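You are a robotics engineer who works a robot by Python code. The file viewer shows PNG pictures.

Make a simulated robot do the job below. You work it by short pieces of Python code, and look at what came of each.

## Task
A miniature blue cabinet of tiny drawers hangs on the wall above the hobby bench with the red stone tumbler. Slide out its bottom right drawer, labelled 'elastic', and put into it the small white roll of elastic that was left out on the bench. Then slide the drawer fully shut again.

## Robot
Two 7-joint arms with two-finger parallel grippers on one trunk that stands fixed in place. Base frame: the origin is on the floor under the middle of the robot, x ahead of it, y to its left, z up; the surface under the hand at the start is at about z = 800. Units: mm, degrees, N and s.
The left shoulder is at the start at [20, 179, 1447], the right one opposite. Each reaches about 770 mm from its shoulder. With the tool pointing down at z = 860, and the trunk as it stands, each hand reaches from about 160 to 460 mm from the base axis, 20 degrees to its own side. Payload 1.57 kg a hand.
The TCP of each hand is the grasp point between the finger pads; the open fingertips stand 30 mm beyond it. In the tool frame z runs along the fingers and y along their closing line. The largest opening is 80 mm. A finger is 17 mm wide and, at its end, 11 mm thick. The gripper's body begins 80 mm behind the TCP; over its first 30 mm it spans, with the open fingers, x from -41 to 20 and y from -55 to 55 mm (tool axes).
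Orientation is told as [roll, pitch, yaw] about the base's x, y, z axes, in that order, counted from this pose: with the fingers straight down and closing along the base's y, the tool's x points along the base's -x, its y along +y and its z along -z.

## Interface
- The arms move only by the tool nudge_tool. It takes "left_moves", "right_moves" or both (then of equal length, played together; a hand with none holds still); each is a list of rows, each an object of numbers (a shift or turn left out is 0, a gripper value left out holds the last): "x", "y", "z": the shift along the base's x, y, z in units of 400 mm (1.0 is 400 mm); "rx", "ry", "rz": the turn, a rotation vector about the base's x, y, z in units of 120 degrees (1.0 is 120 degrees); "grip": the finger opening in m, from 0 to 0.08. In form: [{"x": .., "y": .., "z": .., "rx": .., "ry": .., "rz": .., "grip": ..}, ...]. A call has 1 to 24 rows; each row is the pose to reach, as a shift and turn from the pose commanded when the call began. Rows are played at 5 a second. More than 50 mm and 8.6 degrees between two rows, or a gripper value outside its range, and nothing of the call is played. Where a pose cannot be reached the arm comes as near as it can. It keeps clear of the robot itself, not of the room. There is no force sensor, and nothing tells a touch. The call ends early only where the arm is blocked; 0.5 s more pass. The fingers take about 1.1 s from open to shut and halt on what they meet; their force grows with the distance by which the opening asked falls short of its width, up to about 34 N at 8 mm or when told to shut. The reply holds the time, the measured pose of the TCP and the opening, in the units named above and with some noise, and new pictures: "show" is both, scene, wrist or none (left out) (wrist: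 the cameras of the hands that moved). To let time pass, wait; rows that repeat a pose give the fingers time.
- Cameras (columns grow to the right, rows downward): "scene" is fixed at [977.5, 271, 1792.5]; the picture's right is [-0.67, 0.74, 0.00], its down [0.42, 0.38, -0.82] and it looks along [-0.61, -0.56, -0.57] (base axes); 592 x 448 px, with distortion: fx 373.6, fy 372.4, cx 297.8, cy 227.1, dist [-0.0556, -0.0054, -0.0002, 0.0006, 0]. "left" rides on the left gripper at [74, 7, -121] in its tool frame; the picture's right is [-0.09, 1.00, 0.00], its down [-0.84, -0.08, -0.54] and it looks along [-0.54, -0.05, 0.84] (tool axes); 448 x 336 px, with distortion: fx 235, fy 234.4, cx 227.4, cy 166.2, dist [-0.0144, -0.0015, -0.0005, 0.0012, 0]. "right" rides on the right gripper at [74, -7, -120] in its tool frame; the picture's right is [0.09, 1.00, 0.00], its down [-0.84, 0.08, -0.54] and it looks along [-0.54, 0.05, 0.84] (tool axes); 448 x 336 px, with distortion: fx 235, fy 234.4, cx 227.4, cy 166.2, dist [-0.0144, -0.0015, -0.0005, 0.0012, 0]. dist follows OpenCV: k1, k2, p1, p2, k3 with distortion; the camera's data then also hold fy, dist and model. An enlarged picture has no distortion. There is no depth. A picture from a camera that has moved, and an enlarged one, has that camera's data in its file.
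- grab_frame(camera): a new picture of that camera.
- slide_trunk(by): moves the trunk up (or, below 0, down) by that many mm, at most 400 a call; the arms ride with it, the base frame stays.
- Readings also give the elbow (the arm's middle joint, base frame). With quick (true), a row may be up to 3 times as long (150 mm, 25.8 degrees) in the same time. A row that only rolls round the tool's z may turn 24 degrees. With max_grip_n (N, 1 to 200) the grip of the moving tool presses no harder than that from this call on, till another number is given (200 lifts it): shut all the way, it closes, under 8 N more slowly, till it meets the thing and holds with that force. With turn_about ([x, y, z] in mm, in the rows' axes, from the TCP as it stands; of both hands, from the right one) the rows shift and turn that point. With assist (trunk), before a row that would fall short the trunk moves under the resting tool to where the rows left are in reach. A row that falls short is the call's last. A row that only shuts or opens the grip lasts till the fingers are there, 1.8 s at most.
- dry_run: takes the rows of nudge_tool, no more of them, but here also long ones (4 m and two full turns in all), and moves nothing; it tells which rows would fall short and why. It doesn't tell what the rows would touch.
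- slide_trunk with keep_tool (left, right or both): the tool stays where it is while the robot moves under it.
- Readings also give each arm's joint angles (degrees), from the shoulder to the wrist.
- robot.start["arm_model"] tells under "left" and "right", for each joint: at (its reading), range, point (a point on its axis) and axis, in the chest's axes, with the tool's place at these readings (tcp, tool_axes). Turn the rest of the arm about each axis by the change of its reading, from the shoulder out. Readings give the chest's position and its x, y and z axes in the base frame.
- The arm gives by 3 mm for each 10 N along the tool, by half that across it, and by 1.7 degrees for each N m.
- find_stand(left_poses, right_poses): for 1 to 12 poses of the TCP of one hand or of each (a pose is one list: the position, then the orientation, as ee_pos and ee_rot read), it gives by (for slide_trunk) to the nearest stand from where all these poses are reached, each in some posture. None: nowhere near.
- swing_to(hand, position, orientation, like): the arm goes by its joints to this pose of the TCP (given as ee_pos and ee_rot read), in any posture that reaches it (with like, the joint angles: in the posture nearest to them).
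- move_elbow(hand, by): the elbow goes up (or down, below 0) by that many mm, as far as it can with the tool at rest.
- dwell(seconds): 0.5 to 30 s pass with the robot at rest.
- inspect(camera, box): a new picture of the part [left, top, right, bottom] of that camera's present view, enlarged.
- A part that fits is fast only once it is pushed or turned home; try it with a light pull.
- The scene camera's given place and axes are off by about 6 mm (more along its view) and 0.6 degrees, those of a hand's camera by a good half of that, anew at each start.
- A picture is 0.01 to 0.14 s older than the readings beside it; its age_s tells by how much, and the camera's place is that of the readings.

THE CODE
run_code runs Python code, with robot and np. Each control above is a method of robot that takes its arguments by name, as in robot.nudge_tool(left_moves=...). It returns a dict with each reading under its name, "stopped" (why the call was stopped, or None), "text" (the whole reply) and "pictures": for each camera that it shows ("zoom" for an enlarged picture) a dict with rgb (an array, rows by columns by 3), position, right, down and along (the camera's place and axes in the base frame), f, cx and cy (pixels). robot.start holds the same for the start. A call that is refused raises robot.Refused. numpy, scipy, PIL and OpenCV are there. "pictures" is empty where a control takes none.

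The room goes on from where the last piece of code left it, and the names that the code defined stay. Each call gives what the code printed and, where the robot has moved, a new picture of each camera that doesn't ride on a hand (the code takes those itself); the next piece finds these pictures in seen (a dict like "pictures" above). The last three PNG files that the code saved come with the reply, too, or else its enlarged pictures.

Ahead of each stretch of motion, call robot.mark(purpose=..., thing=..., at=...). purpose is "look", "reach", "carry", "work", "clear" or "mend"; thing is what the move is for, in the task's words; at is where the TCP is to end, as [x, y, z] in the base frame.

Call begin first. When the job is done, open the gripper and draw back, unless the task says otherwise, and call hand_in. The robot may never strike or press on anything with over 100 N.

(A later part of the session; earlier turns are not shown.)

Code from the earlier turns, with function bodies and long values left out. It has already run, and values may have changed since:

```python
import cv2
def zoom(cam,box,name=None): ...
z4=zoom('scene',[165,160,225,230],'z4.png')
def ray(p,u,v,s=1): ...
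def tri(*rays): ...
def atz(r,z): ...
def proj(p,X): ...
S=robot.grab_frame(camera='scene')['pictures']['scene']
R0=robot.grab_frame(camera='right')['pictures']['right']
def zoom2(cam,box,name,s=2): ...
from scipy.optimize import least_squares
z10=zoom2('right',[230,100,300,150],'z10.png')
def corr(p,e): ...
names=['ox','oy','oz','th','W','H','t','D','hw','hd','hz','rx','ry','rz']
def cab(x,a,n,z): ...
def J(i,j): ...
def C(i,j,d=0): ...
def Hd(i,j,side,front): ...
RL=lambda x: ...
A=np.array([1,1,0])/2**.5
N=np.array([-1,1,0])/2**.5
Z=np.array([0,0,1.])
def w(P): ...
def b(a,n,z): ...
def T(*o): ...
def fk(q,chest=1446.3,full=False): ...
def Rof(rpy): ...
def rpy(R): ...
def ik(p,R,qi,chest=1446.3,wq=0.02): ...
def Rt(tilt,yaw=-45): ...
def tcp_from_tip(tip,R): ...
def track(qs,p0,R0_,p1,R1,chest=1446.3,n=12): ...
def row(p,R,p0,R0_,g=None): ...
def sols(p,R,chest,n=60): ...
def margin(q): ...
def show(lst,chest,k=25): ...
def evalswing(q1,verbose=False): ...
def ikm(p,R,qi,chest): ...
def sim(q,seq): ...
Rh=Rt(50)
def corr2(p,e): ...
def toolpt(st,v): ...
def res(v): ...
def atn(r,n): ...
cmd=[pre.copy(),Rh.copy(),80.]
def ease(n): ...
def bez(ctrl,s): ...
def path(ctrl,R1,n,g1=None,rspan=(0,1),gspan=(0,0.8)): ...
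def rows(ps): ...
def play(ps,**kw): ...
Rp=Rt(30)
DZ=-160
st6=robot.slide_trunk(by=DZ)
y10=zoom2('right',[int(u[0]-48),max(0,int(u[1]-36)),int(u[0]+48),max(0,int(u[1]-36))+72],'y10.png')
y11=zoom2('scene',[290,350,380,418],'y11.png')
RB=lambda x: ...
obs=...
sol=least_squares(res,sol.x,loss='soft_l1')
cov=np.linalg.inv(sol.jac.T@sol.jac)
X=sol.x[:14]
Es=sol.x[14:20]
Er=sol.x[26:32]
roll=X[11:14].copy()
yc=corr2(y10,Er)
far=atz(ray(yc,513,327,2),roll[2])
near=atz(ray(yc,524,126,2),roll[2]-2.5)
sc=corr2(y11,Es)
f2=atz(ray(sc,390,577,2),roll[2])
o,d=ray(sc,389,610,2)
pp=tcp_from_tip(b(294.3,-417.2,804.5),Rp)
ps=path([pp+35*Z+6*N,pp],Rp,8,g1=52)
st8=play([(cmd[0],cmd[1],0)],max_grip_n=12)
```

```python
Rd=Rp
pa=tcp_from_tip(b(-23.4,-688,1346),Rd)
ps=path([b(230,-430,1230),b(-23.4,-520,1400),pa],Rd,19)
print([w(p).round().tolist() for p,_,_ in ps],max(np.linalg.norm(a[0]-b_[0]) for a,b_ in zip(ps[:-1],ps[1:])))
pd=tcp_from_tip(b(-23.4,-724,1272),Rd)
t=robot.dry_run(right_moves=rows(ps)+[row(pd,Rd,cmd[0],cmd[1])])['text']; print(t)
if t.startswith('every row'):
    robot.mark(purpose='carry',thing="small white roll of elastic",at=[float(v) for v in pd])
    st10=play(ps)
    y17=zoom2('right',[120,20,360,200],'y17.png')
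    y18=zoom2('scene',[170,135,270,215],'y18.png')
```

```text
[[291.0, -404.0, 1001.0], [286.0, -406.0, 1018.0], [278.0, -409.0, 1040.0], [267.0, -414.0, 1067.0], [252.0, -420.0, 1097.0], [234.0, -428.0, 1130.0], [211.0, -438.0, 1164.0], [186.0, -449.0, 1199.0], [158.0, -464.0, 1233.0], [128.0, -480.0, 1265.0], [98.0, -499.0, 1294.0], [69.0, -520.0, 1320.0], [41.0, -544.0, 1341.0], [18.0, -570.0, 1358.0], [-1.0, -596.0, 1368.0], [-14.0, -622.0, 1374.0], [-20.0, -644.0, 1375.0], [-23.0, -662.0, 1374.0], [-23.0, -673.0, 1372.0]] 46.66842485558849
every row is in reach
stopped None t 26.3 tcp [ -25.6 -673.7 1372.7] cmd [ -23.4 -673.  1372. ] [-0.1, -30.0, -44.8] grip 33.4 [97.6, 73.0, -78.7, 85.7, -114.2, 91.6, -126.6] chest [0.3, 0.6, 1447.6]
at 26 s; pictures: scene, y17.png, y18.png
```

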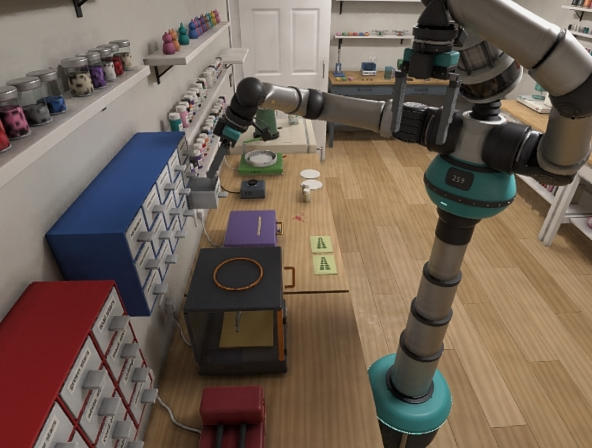

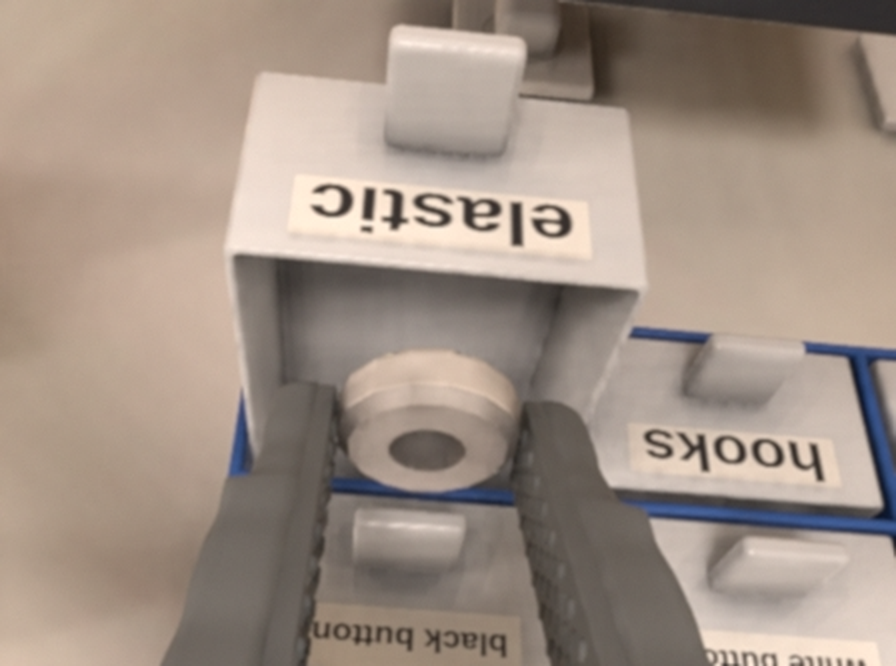

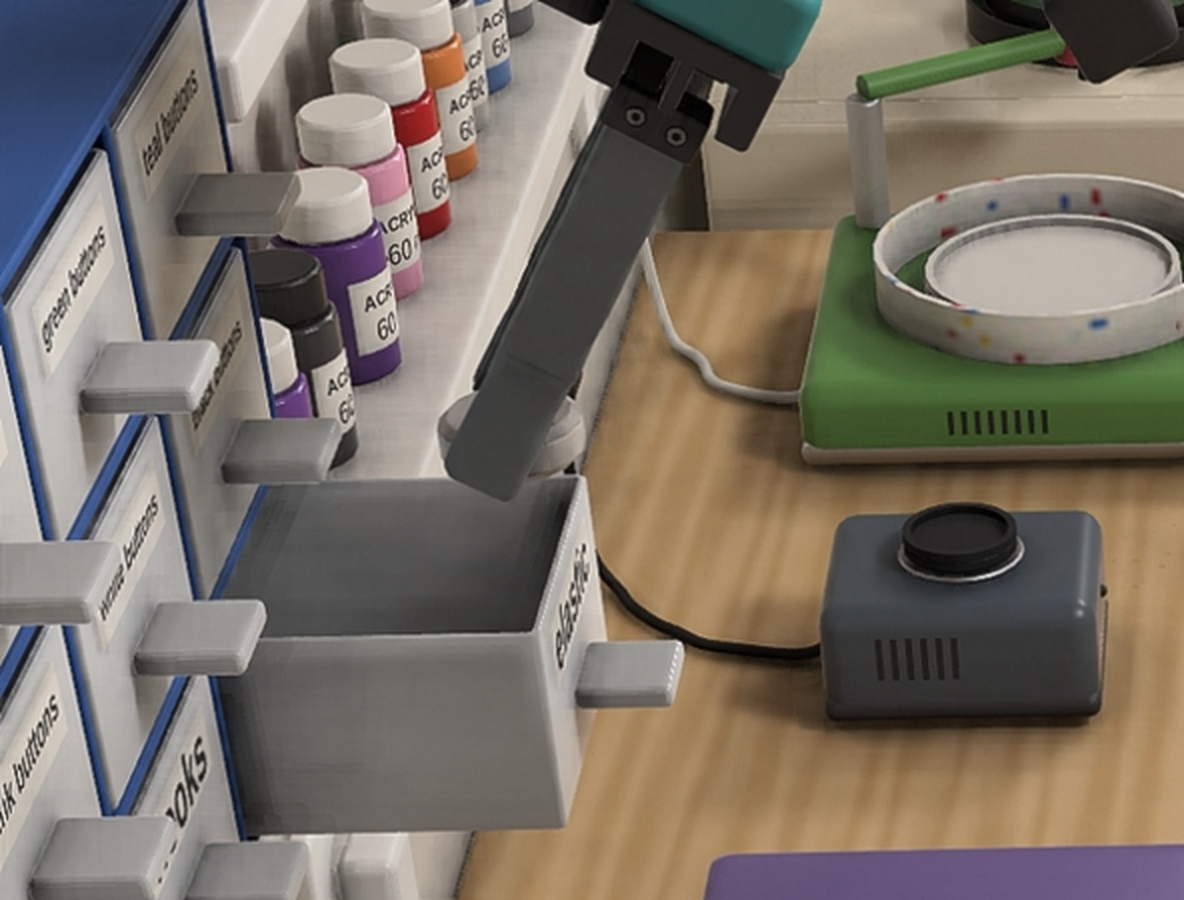

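```python
yc=corr2(y17,Er); sc=corr2(y18,Es)
def TT(*o):
    P,e=tri(*[ray(p,u,v,2) for p,u,v in o]); return w(P),e
print('rim front right outer',TT((yc,226,250),(sc,585,477)))
print('rim front left outer',TT((yc,647,286),(sc,538,635)))
print('bottom front left',TT((yc,629,108),(sc,562,827)))
print('upper tab front right',TT((yc,353,526),(sc,342,420)))
print('upper tab front left',TT((yc,467,532),(sc,324,466)))
for nm,u,v in (('inner right',235,255),('inner left',640,291)): print(nm,w(atz(ray(yc,u,v,2),1315)))
def ata(r,a):
    o,d=r; return o+d*(a-o@A)/(d@A)
# floor edges: their width tells the floor's height
for z in (1262,1264,1266,1268):
    print(z,w(atz(ray(yc,280,262,2),z)),w(atz(ray(yc,561,286,2),z)))
print('roll hole',w(atz(ray(yc,427,450,2),st10['right_ee_pos'][2]-20.4)),'tcp',w(st10['right_ee_pos']))
print('roll in scene',w(ata(ray(sc,439,425,2),-25.6)),w(ata(ray(sc,585,425,2),-25.6)))
```

```text
rim front right outer (array([ -64.4, -676.9, 1315.1]), array([0.5, 0.5]))
rim front left outer (array([  17.2, -676.7, 1315. ]), array([0.3, 0.3]))
bottom front left (array([  17.6, -677.2, 1262.8]), array([0.1, 0.1]))
upper tab front right (array([ -36.5, -727.3, 1345.6]), array([0.9, 0.9]))
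upper tab front left (array([ -10.6, -726.4, 1345.8]), array([0.4, 0.4]))
inner right [ -63.  -678.8 1315. ]
inner left [  16.3 -678.6 1315. ]
1262 [ -62.8 -734.4 1262. ] [  16.2 -733.9 1262. ]
1264 [ -62.5 -732.4 1264. ] [  15.6 -731.8 1264. ]
1266 [ -62.2 -730.3 1266. ] [  15.1 -729.8 1266. ]
1268 [ -61.9 -728.2 1268. ] [  14.5 -727.7 1268. ]
roll hole [ -24.1 -684.2 1352.3] tcp [ -25.6 -673.7 1372.7]
roll in scene [ -25.6 -701.7 1348.2] [ -25.6 -667.5 1347.5]
at 26 s; pictures: none, as the robot has not moved
```

```python
tipd=b(-23.2,-723,1271.3)
pd=tcp_from_tip(tipd,Rd)
ps=path([tcp_from_tip(b(-23.2,-712,1347),Rd),tcp_from_tip(b(-23.2,-709,1322),Rd),pd],Rd,11)
def boxdist(pt_,n0,n1,z0,z1): return np.hypot(max(n0-pt_[0],0,pt_[0]-n1),max(z0-pt_[1],0,pt_[1]-z1))
ok=True
for p,_,_ in ps:
    t=w(p+30*Rd[:,2]); n0,n1,z0,z1=t[1]+4.3-17,t[1]+4.3+17,t[2]-6.5,t[2]+5.5
    c=(min(boxdist((-727,zz),n0,n1,z0,z1) for zz in (1339,1342,1345.7)),min(boxdist((-678.7,zz),n0,n1,z0,z1) for zz in np.arange(1264,1316,3)),(-678.7-(t[1]+(1315-t[2])*np.tan(np.radians(30))+12.5)) if t[2]<1320 else 99)
    print(t,np.array(c)); ok&=min(c)>5
if ok:
    robot.mark(purpose='carry',thing="small white roll of elastic into the 'elastic' drawer",at=[float(v) for v in pd])
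    st11=play(ps)
    y19=zoom2('right',[120,60,360,240],'y19.png')
    y20=zoom2('scene',[175,150,255,210],'y20.png')
```

```text
[ -23.4 -691.4 1346. ] [22.9 24.5 99. ]
[ -23.3 -697.2 1344.7] [17.1 23.2 99. ]
[ -23.3 -703.6 1339.7] [10.7 18.6 99. ]
[ -23.2 -708.3 1330.9] [ 6.6 12.5 99. ]
[ -23.2 -711.4 1320.2] [13.6 11.4 99. ]
[ -23.2 -714.  1309. ] [24.5 14.  19.3]
[ -23.2 -716.4 1298.1] [35.4 16.4 15.4]
[ -23.2 -718.6 1288.3] [45.2 18.6 12. ]
[ -23.2 -720.6 1280.3] [53.2 20.6  9.4]
[ -23.2 -722.1 1274.6] [58.9 22.1  7.6]
[ -23.2 -723.  1271.3] [62.2 23.   6.6]
stopped None t 28.8 tcp [ -24.4 -706.6 1298.6] cmd [ -23.2 -708.  1297.3] [-0.1, -30.1, -45.0] grip 33.4 [88.4, 71.2, -81.3, 78.0, -115.7, 78.2, -127.4] chest [0.1, 0.7, 1447.7]
at 29 s; pictures: scene, y19.png, y20.png
```

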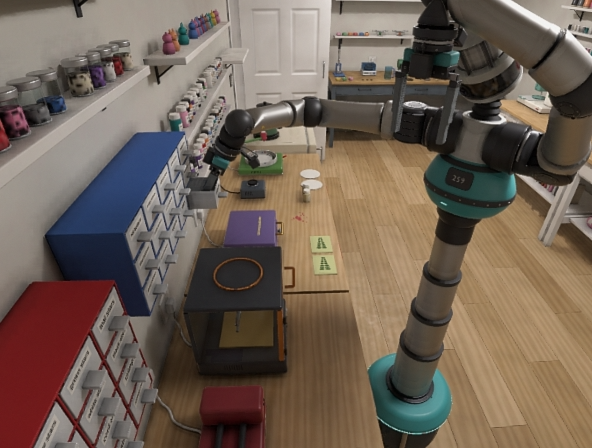

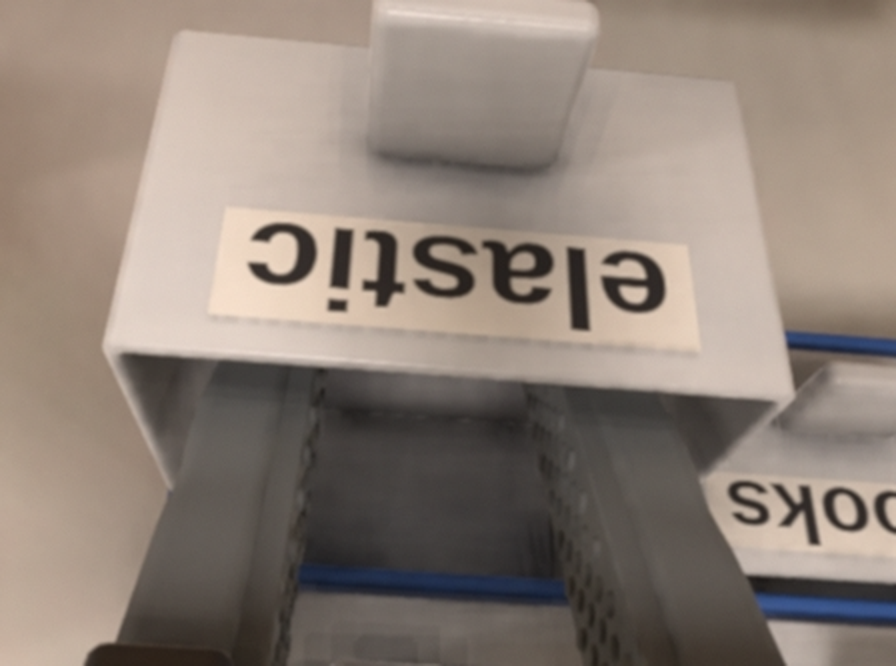

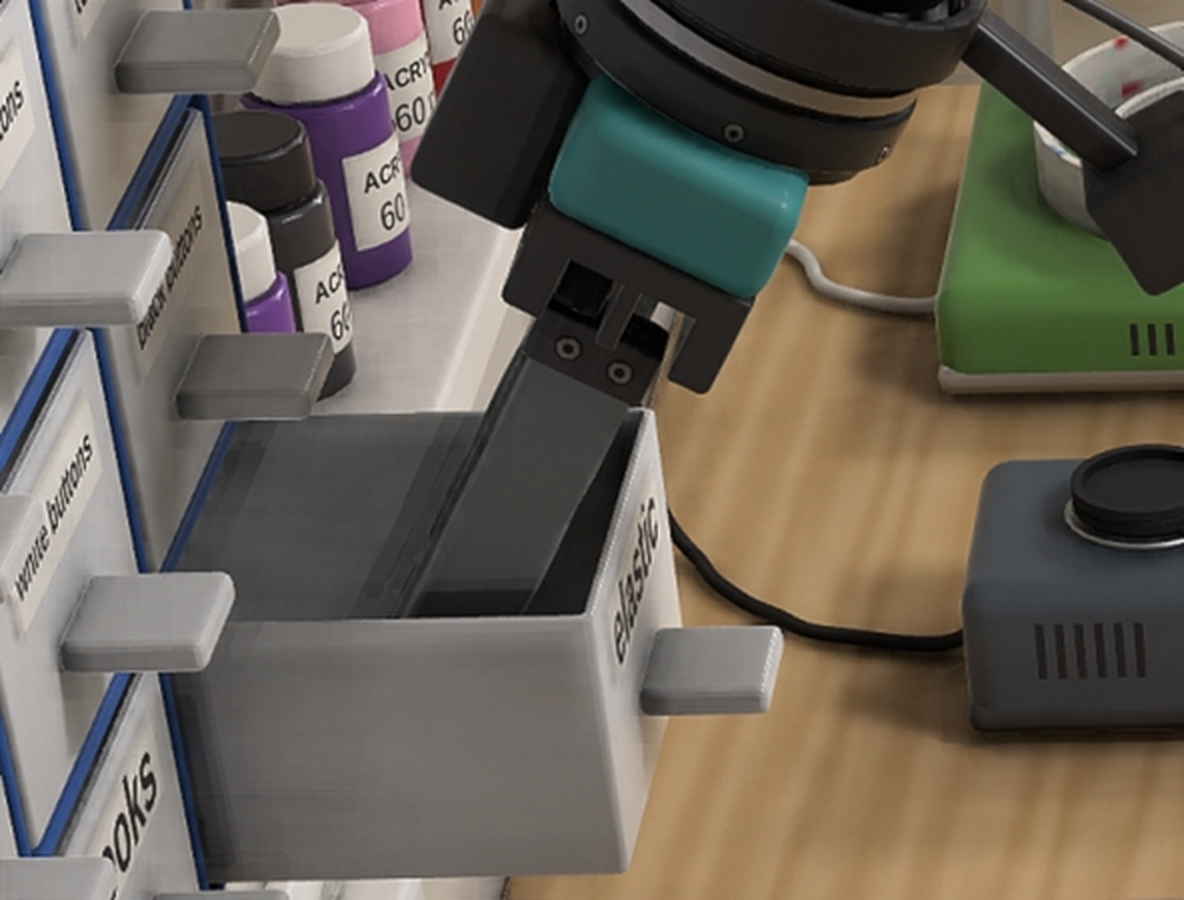

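```python
pu=tcp_from_tip(b(-23.2,-686,1346),Rd)
robot.mark(purpose='clear',thing="small white roll of elastic",at=[float(v) for v in pu])
r=play([(cmd[0],cmd[1],41),(cmd[0],cmd[1],41)])
st12=play(path([tcp_from_tip(b(-23.2,-707,1322),Rd),pu],Rd,6))
y21=zoom2('right',[120,20,360,200],'y21.png')
y22=zoom2('scene',[170,135,270,215],'y22.png')
```

```text
stopped None t 29.5 tcp [ -25.5 -707.7 1298.6] cmd [ -23.2 -708.  1297.3] [-0.1, -30.2, -45.0] grip 41.2 [88.3, 71.3, -81.3, 78.1, -115.7, 78.1, -127.3] chest [-0.2, 0.7, 1447.7]
stopped None t 31.1 tcp [ -24.1 -670.5 1372.2] cmd [ -23.2 -671.  1372. ] [-0.1, -30.1, -45.0] grip 41.3 [96.0, 73.2, -76.8, 86.8, -114.7, 92.1, -125.8] chest [-0.0, 0.7, 1447.6]
at 31 s; pictures: scene, y21.png, y22.png
```

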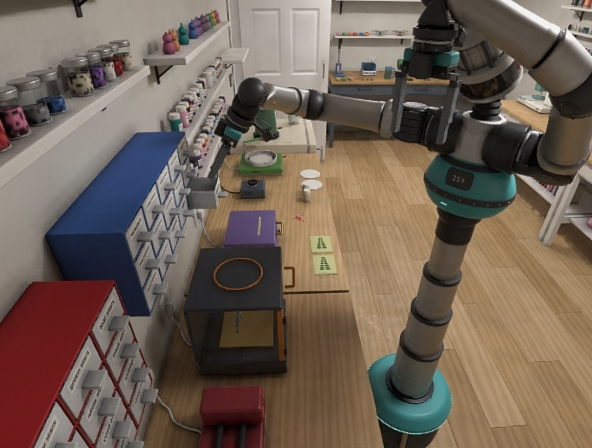

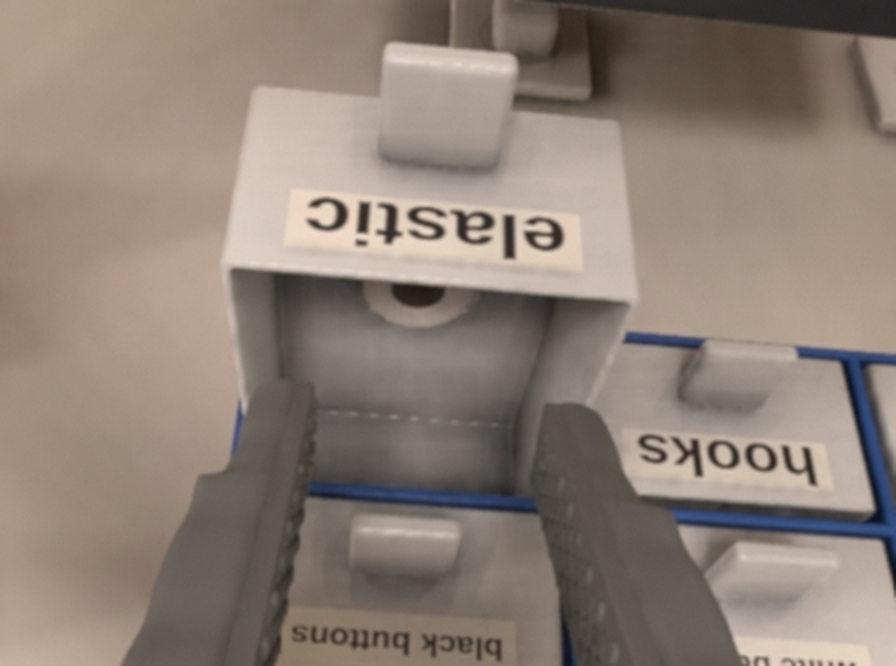

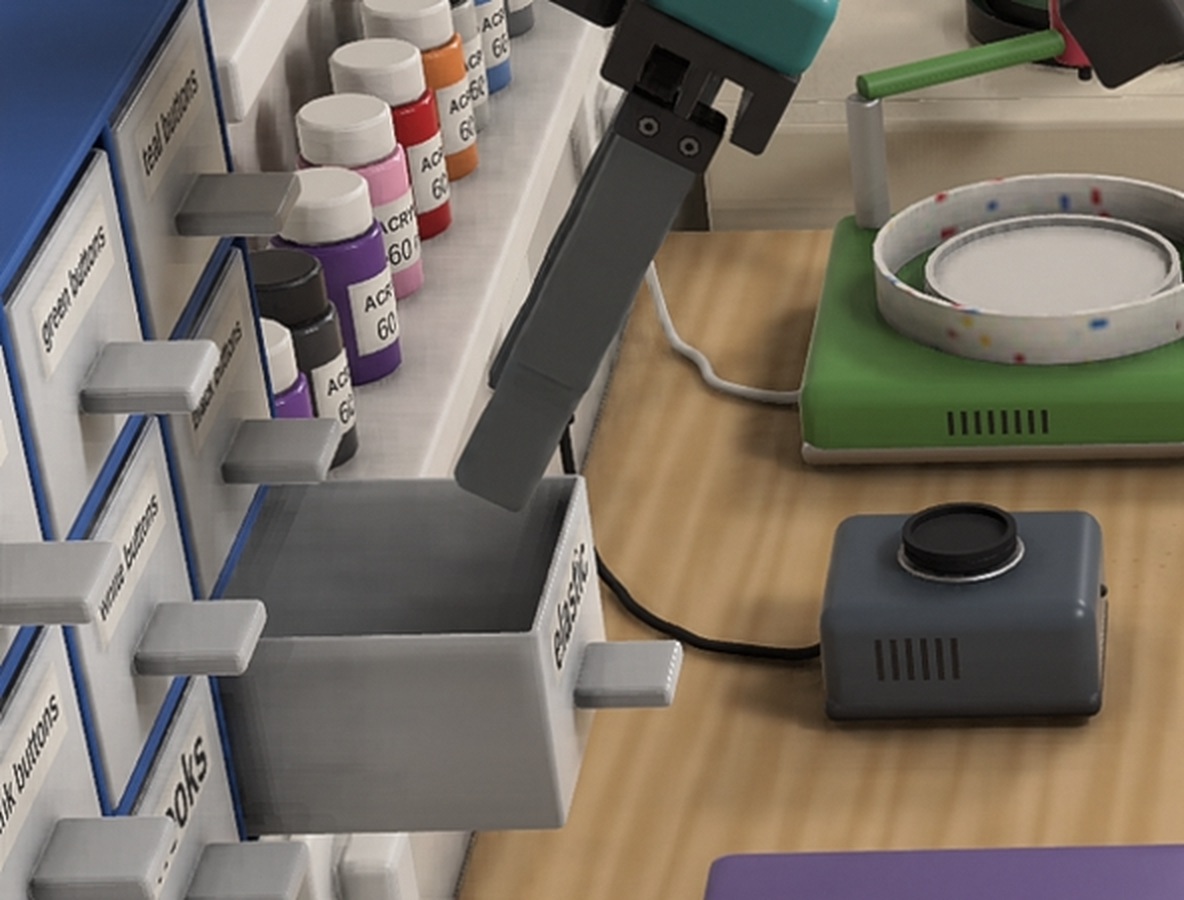

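```python
pf=tcp_from_tip(b(-23.2,-663,1283),Rh)
pe=tcp_from_tip(b(-23.2,-747,1283),Rh)
ps=path([cmd[0]+42*N-4*Z,pf+22*N+10*Z,pf],Rh,7)
for p,R,_ in ps: print(w(p+30*R[:,2]),w(p+30*R[:,2]-8.5*R[:,0]),w(p+30*R[:,2]+8.5*R[:,0]))
t=robot.dry_run(right_moves=rows(ps)+[row(pe,Rh,cmd[0],cmd[1])])['text']; print(t)
if t.startswith('every row'):
    robot.mark(purpose='reach',thing="front of the 'elastic' drawer",at=[float(v) for v in pf])
    st13=play(ps)
    y23=zoom2('scene',[175,155,255,215],'y23.png')
    robot.mark(purpose='work',thing="bottom right drawer 'elastic': slide shut",at=[float(v) for v in pe])
    st14=play(path([pe],Rh,12))
    y24=zoom2('right',[140,75,340,225],'y24.png')
    y25=zoom2('scene',[175,160,235,205],'y25.png')
```

```text
[ -23.2 -679.8 1345.2] [ -23.2 -687.  1349.7] [ -23.2 -672.5 1340.8]
[ -23.2 -668.7 1340.9] [ -23.2 -675.8 1345.7] [ -23.2 -661.7 1336.1]
[ -23.2 -657.3 1330. ] [ -23.2 -664.  1335.2] [ -23.2 -650.6 1324.8]
[ -23.2 -650.7 1314. ] [ -23.2 -657.  1319.7] [ -23.2 -644.3 1308.3]
[ -23.2 -650.8 1297.7] [ -23.2 -656.8 1303.8] [ -23.2 -644.9 1291.6]
[ -23.2 -657.  1286.6] [ -23.2 -662.6 1293. ] [ -23.2 -651.4 1280.2]
[ -23.2 -663.  1283. ] [ -23.2 -668.5 1289.5] [ -23.2 -657.5 1276.5]
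every row is in reach
stopped None t 33.0 tcp [ -23.6 -640.9 1302.8] cmd [ -23.2 -640.  1302.3] [0.0, -50.1, -44.9] grip 41.3 [82.9, 84.6, -84.6, 114.9, -140.7, 77.9, -98.6] chest [-0.1, 0.6, 1447.7]
stopped None t 35.6 tcp [ -24.2 -721.2 1303.2] cmd [ -23.2 -724.  1302.3] [-0.1, -50.0, -44.9] grip 41.3 [84.0, 76.8, -85.2, 91.9, -137.6, 66.8, -109.6] chest [-0.7, 0.5, 1450.0]
at 36 s; pictures: scene, y23.png, y24.png, y25.png
```

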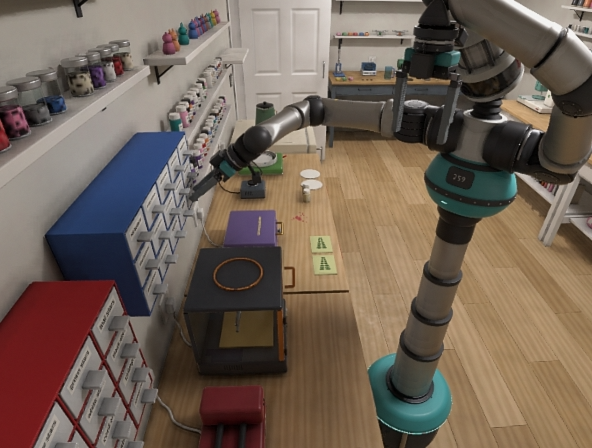

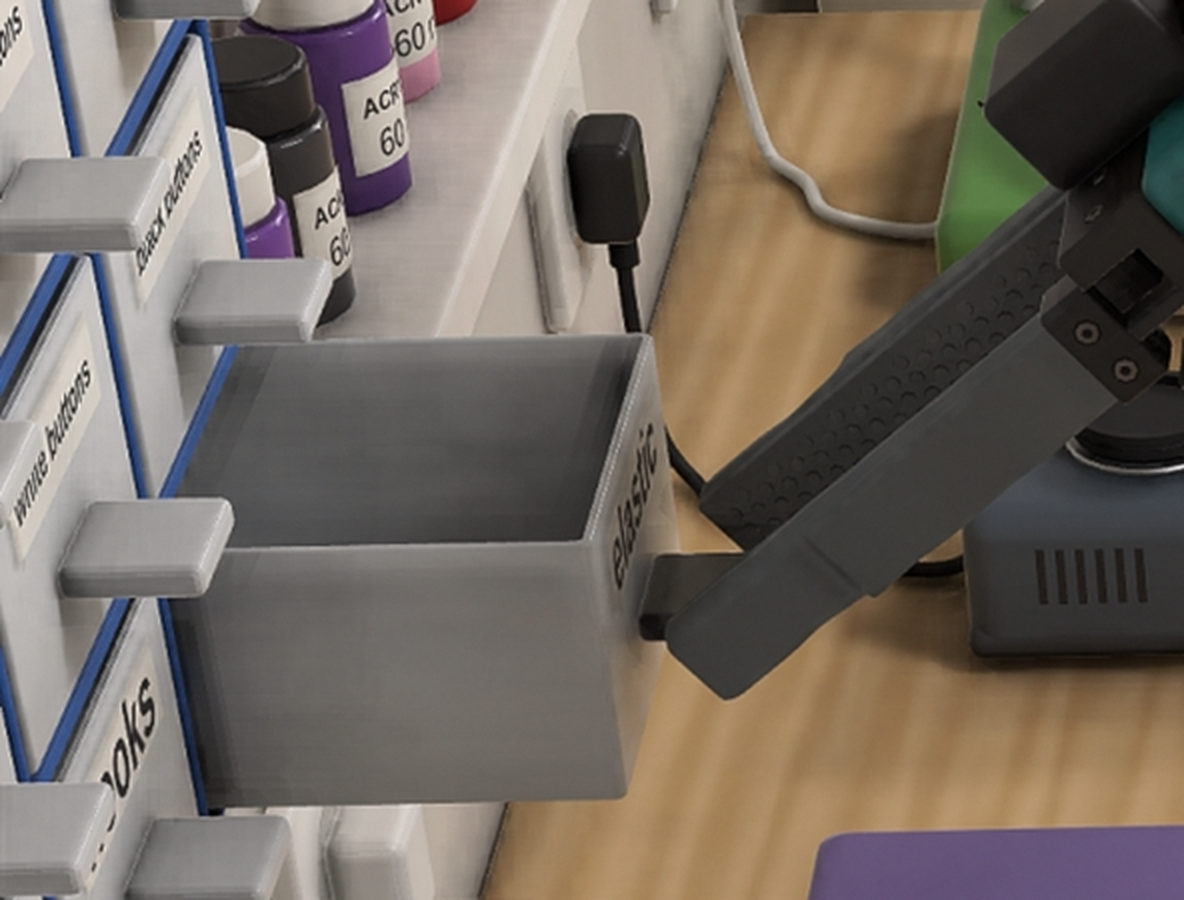

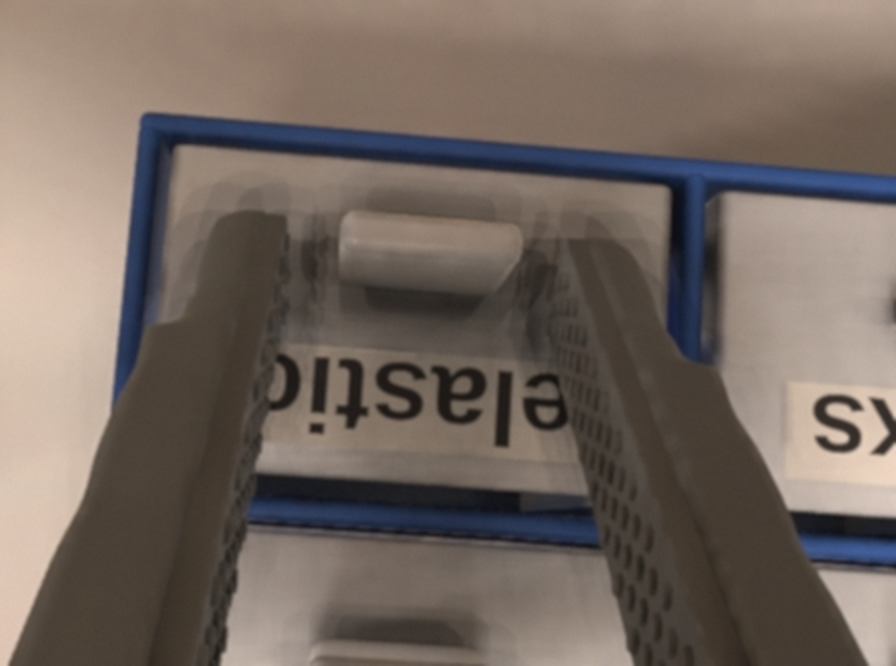

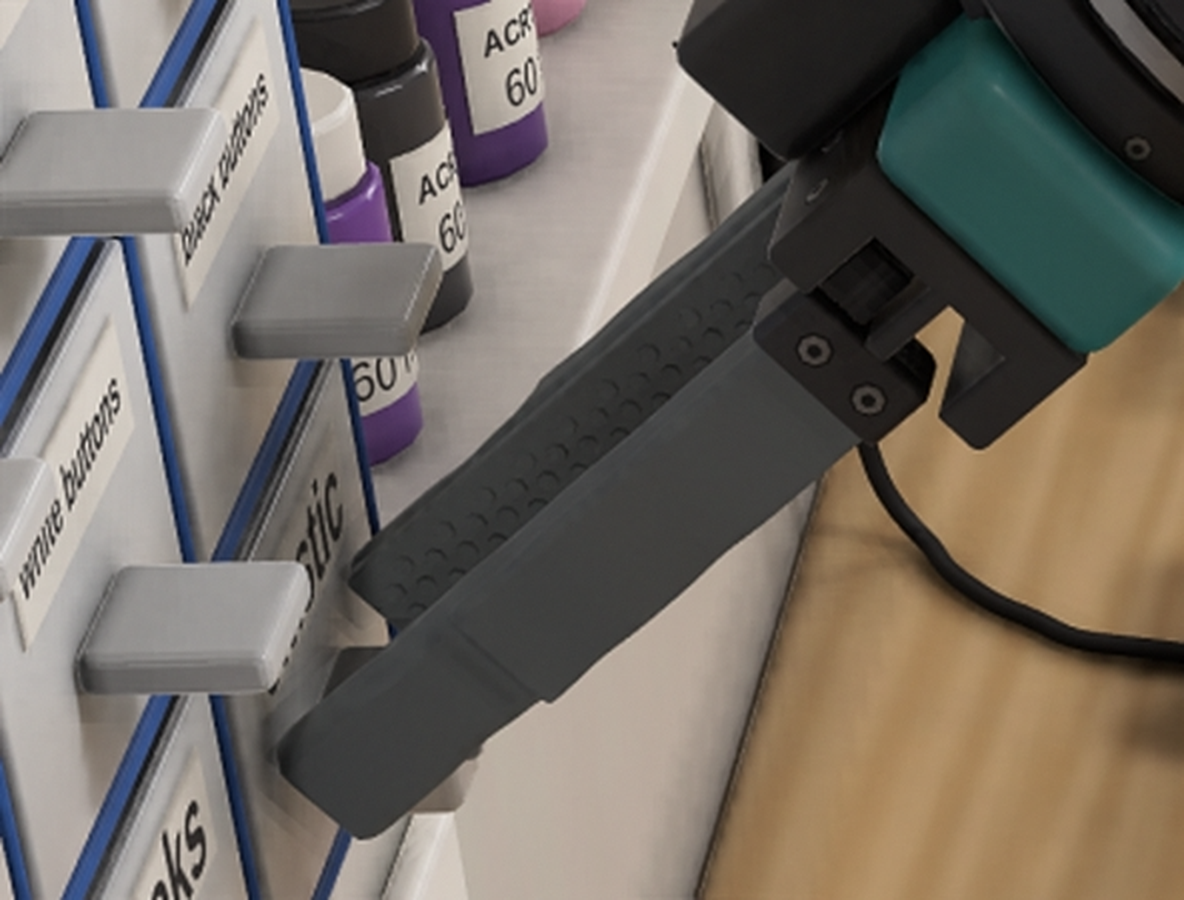

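```python
pb=cmd[0]+120*N+35*Z
robot.mark(purpose='clear',thing="bottom right drawer 'elastic'",at=[float(v) for v in pb])
st15=play(path([cmd[0]+60*N+3*Z,pb],Rh,8,g1=80,gspan=(0.3,1)),max_grip_n=200)
y26=zoom2('scene',[165,160,225,230],'y26.png')
y27=zoom2('right',[150,80,330,215],'y27.png')
a_=cv2.cvtColor(z4['rgb'],cv2.COLOR_RGB2GRAY).astype(np.float32); b_=cv2.cvtColor(y26['rgb'],cv2.COLOR_RGB2GRAY).astype(np.float32)
m=cv2.matchTemplate(b_[185:275,245:355],a_[200:255,262:338],cv2.TM_CCOEFF_NORMED); j,i=np.unravel_index(m.argmax(),m.shape)
print('tab shift px against the start',i-17,j-15,'score',m.max(),'mm/px',1020/y26['f'])
```

```text
stopped None t 37.7 tcp [ -24.3 -602.5 1338.5] cmd [ -23.2 -604.  1337.3] [0.1, -50.2, -45.2] grip 80.0 [85.8, 86.7, -81.0, 123.7, -137.2, 86.8, -98.1] chest [-0.5, 1.1, 1450.1]
tab shift px against the start 0 0 score 0.95131844 mm/px 0.42936521299882136
at 38 s; pictures: scene, y26.png, y27.png
```

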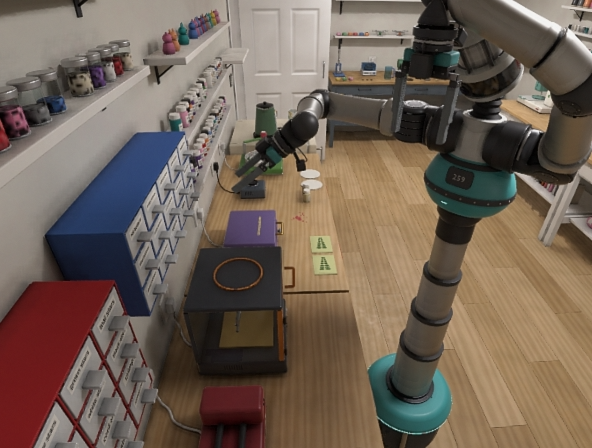

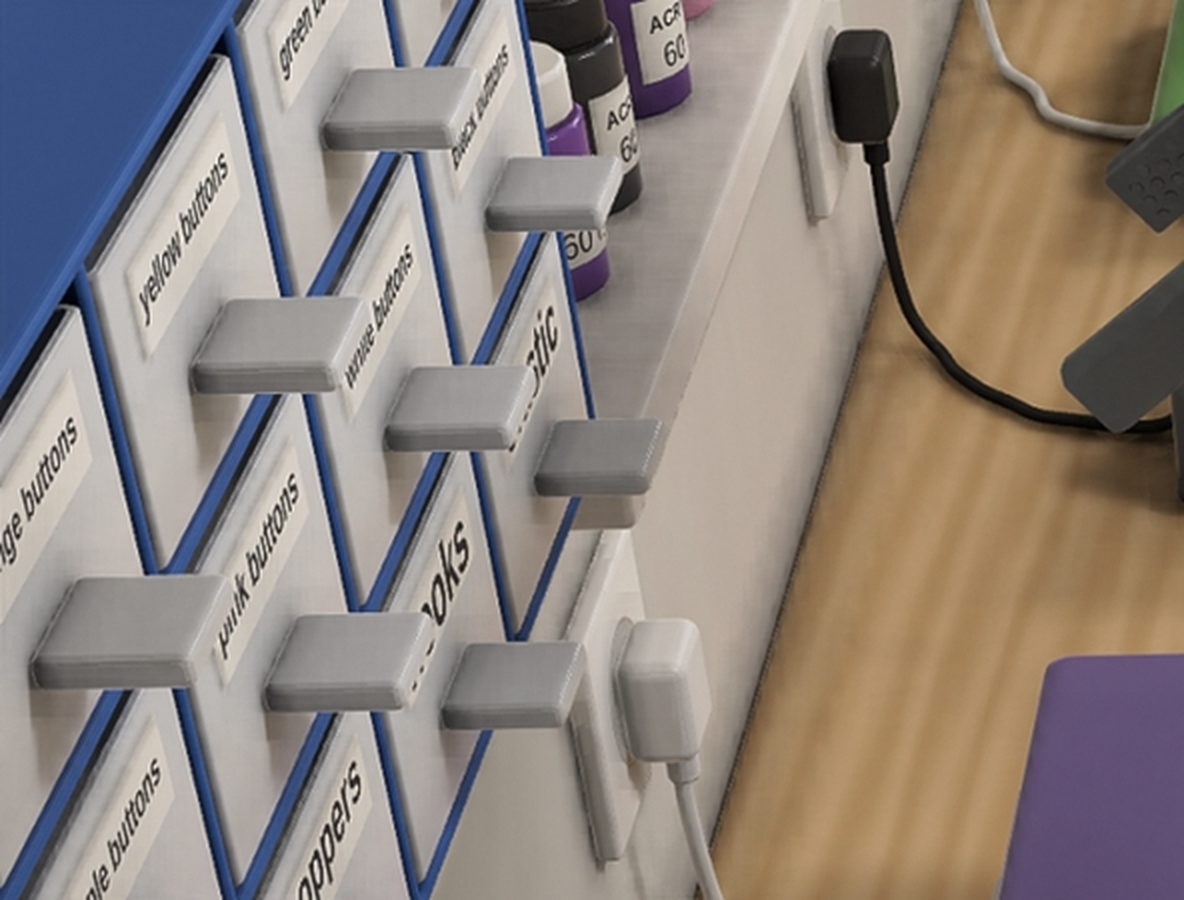

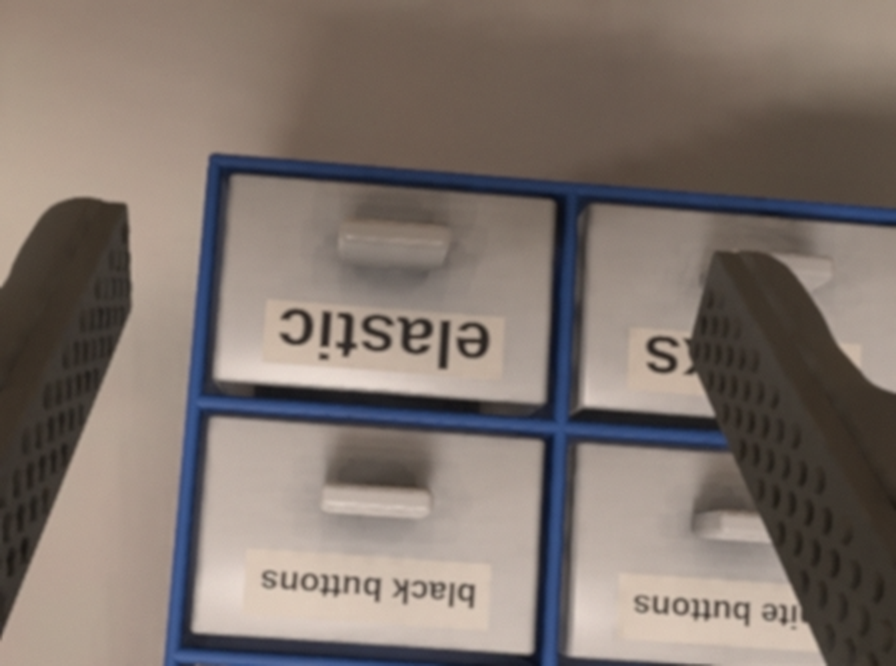

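Request:
hand_in()

```text
Handed in.
```

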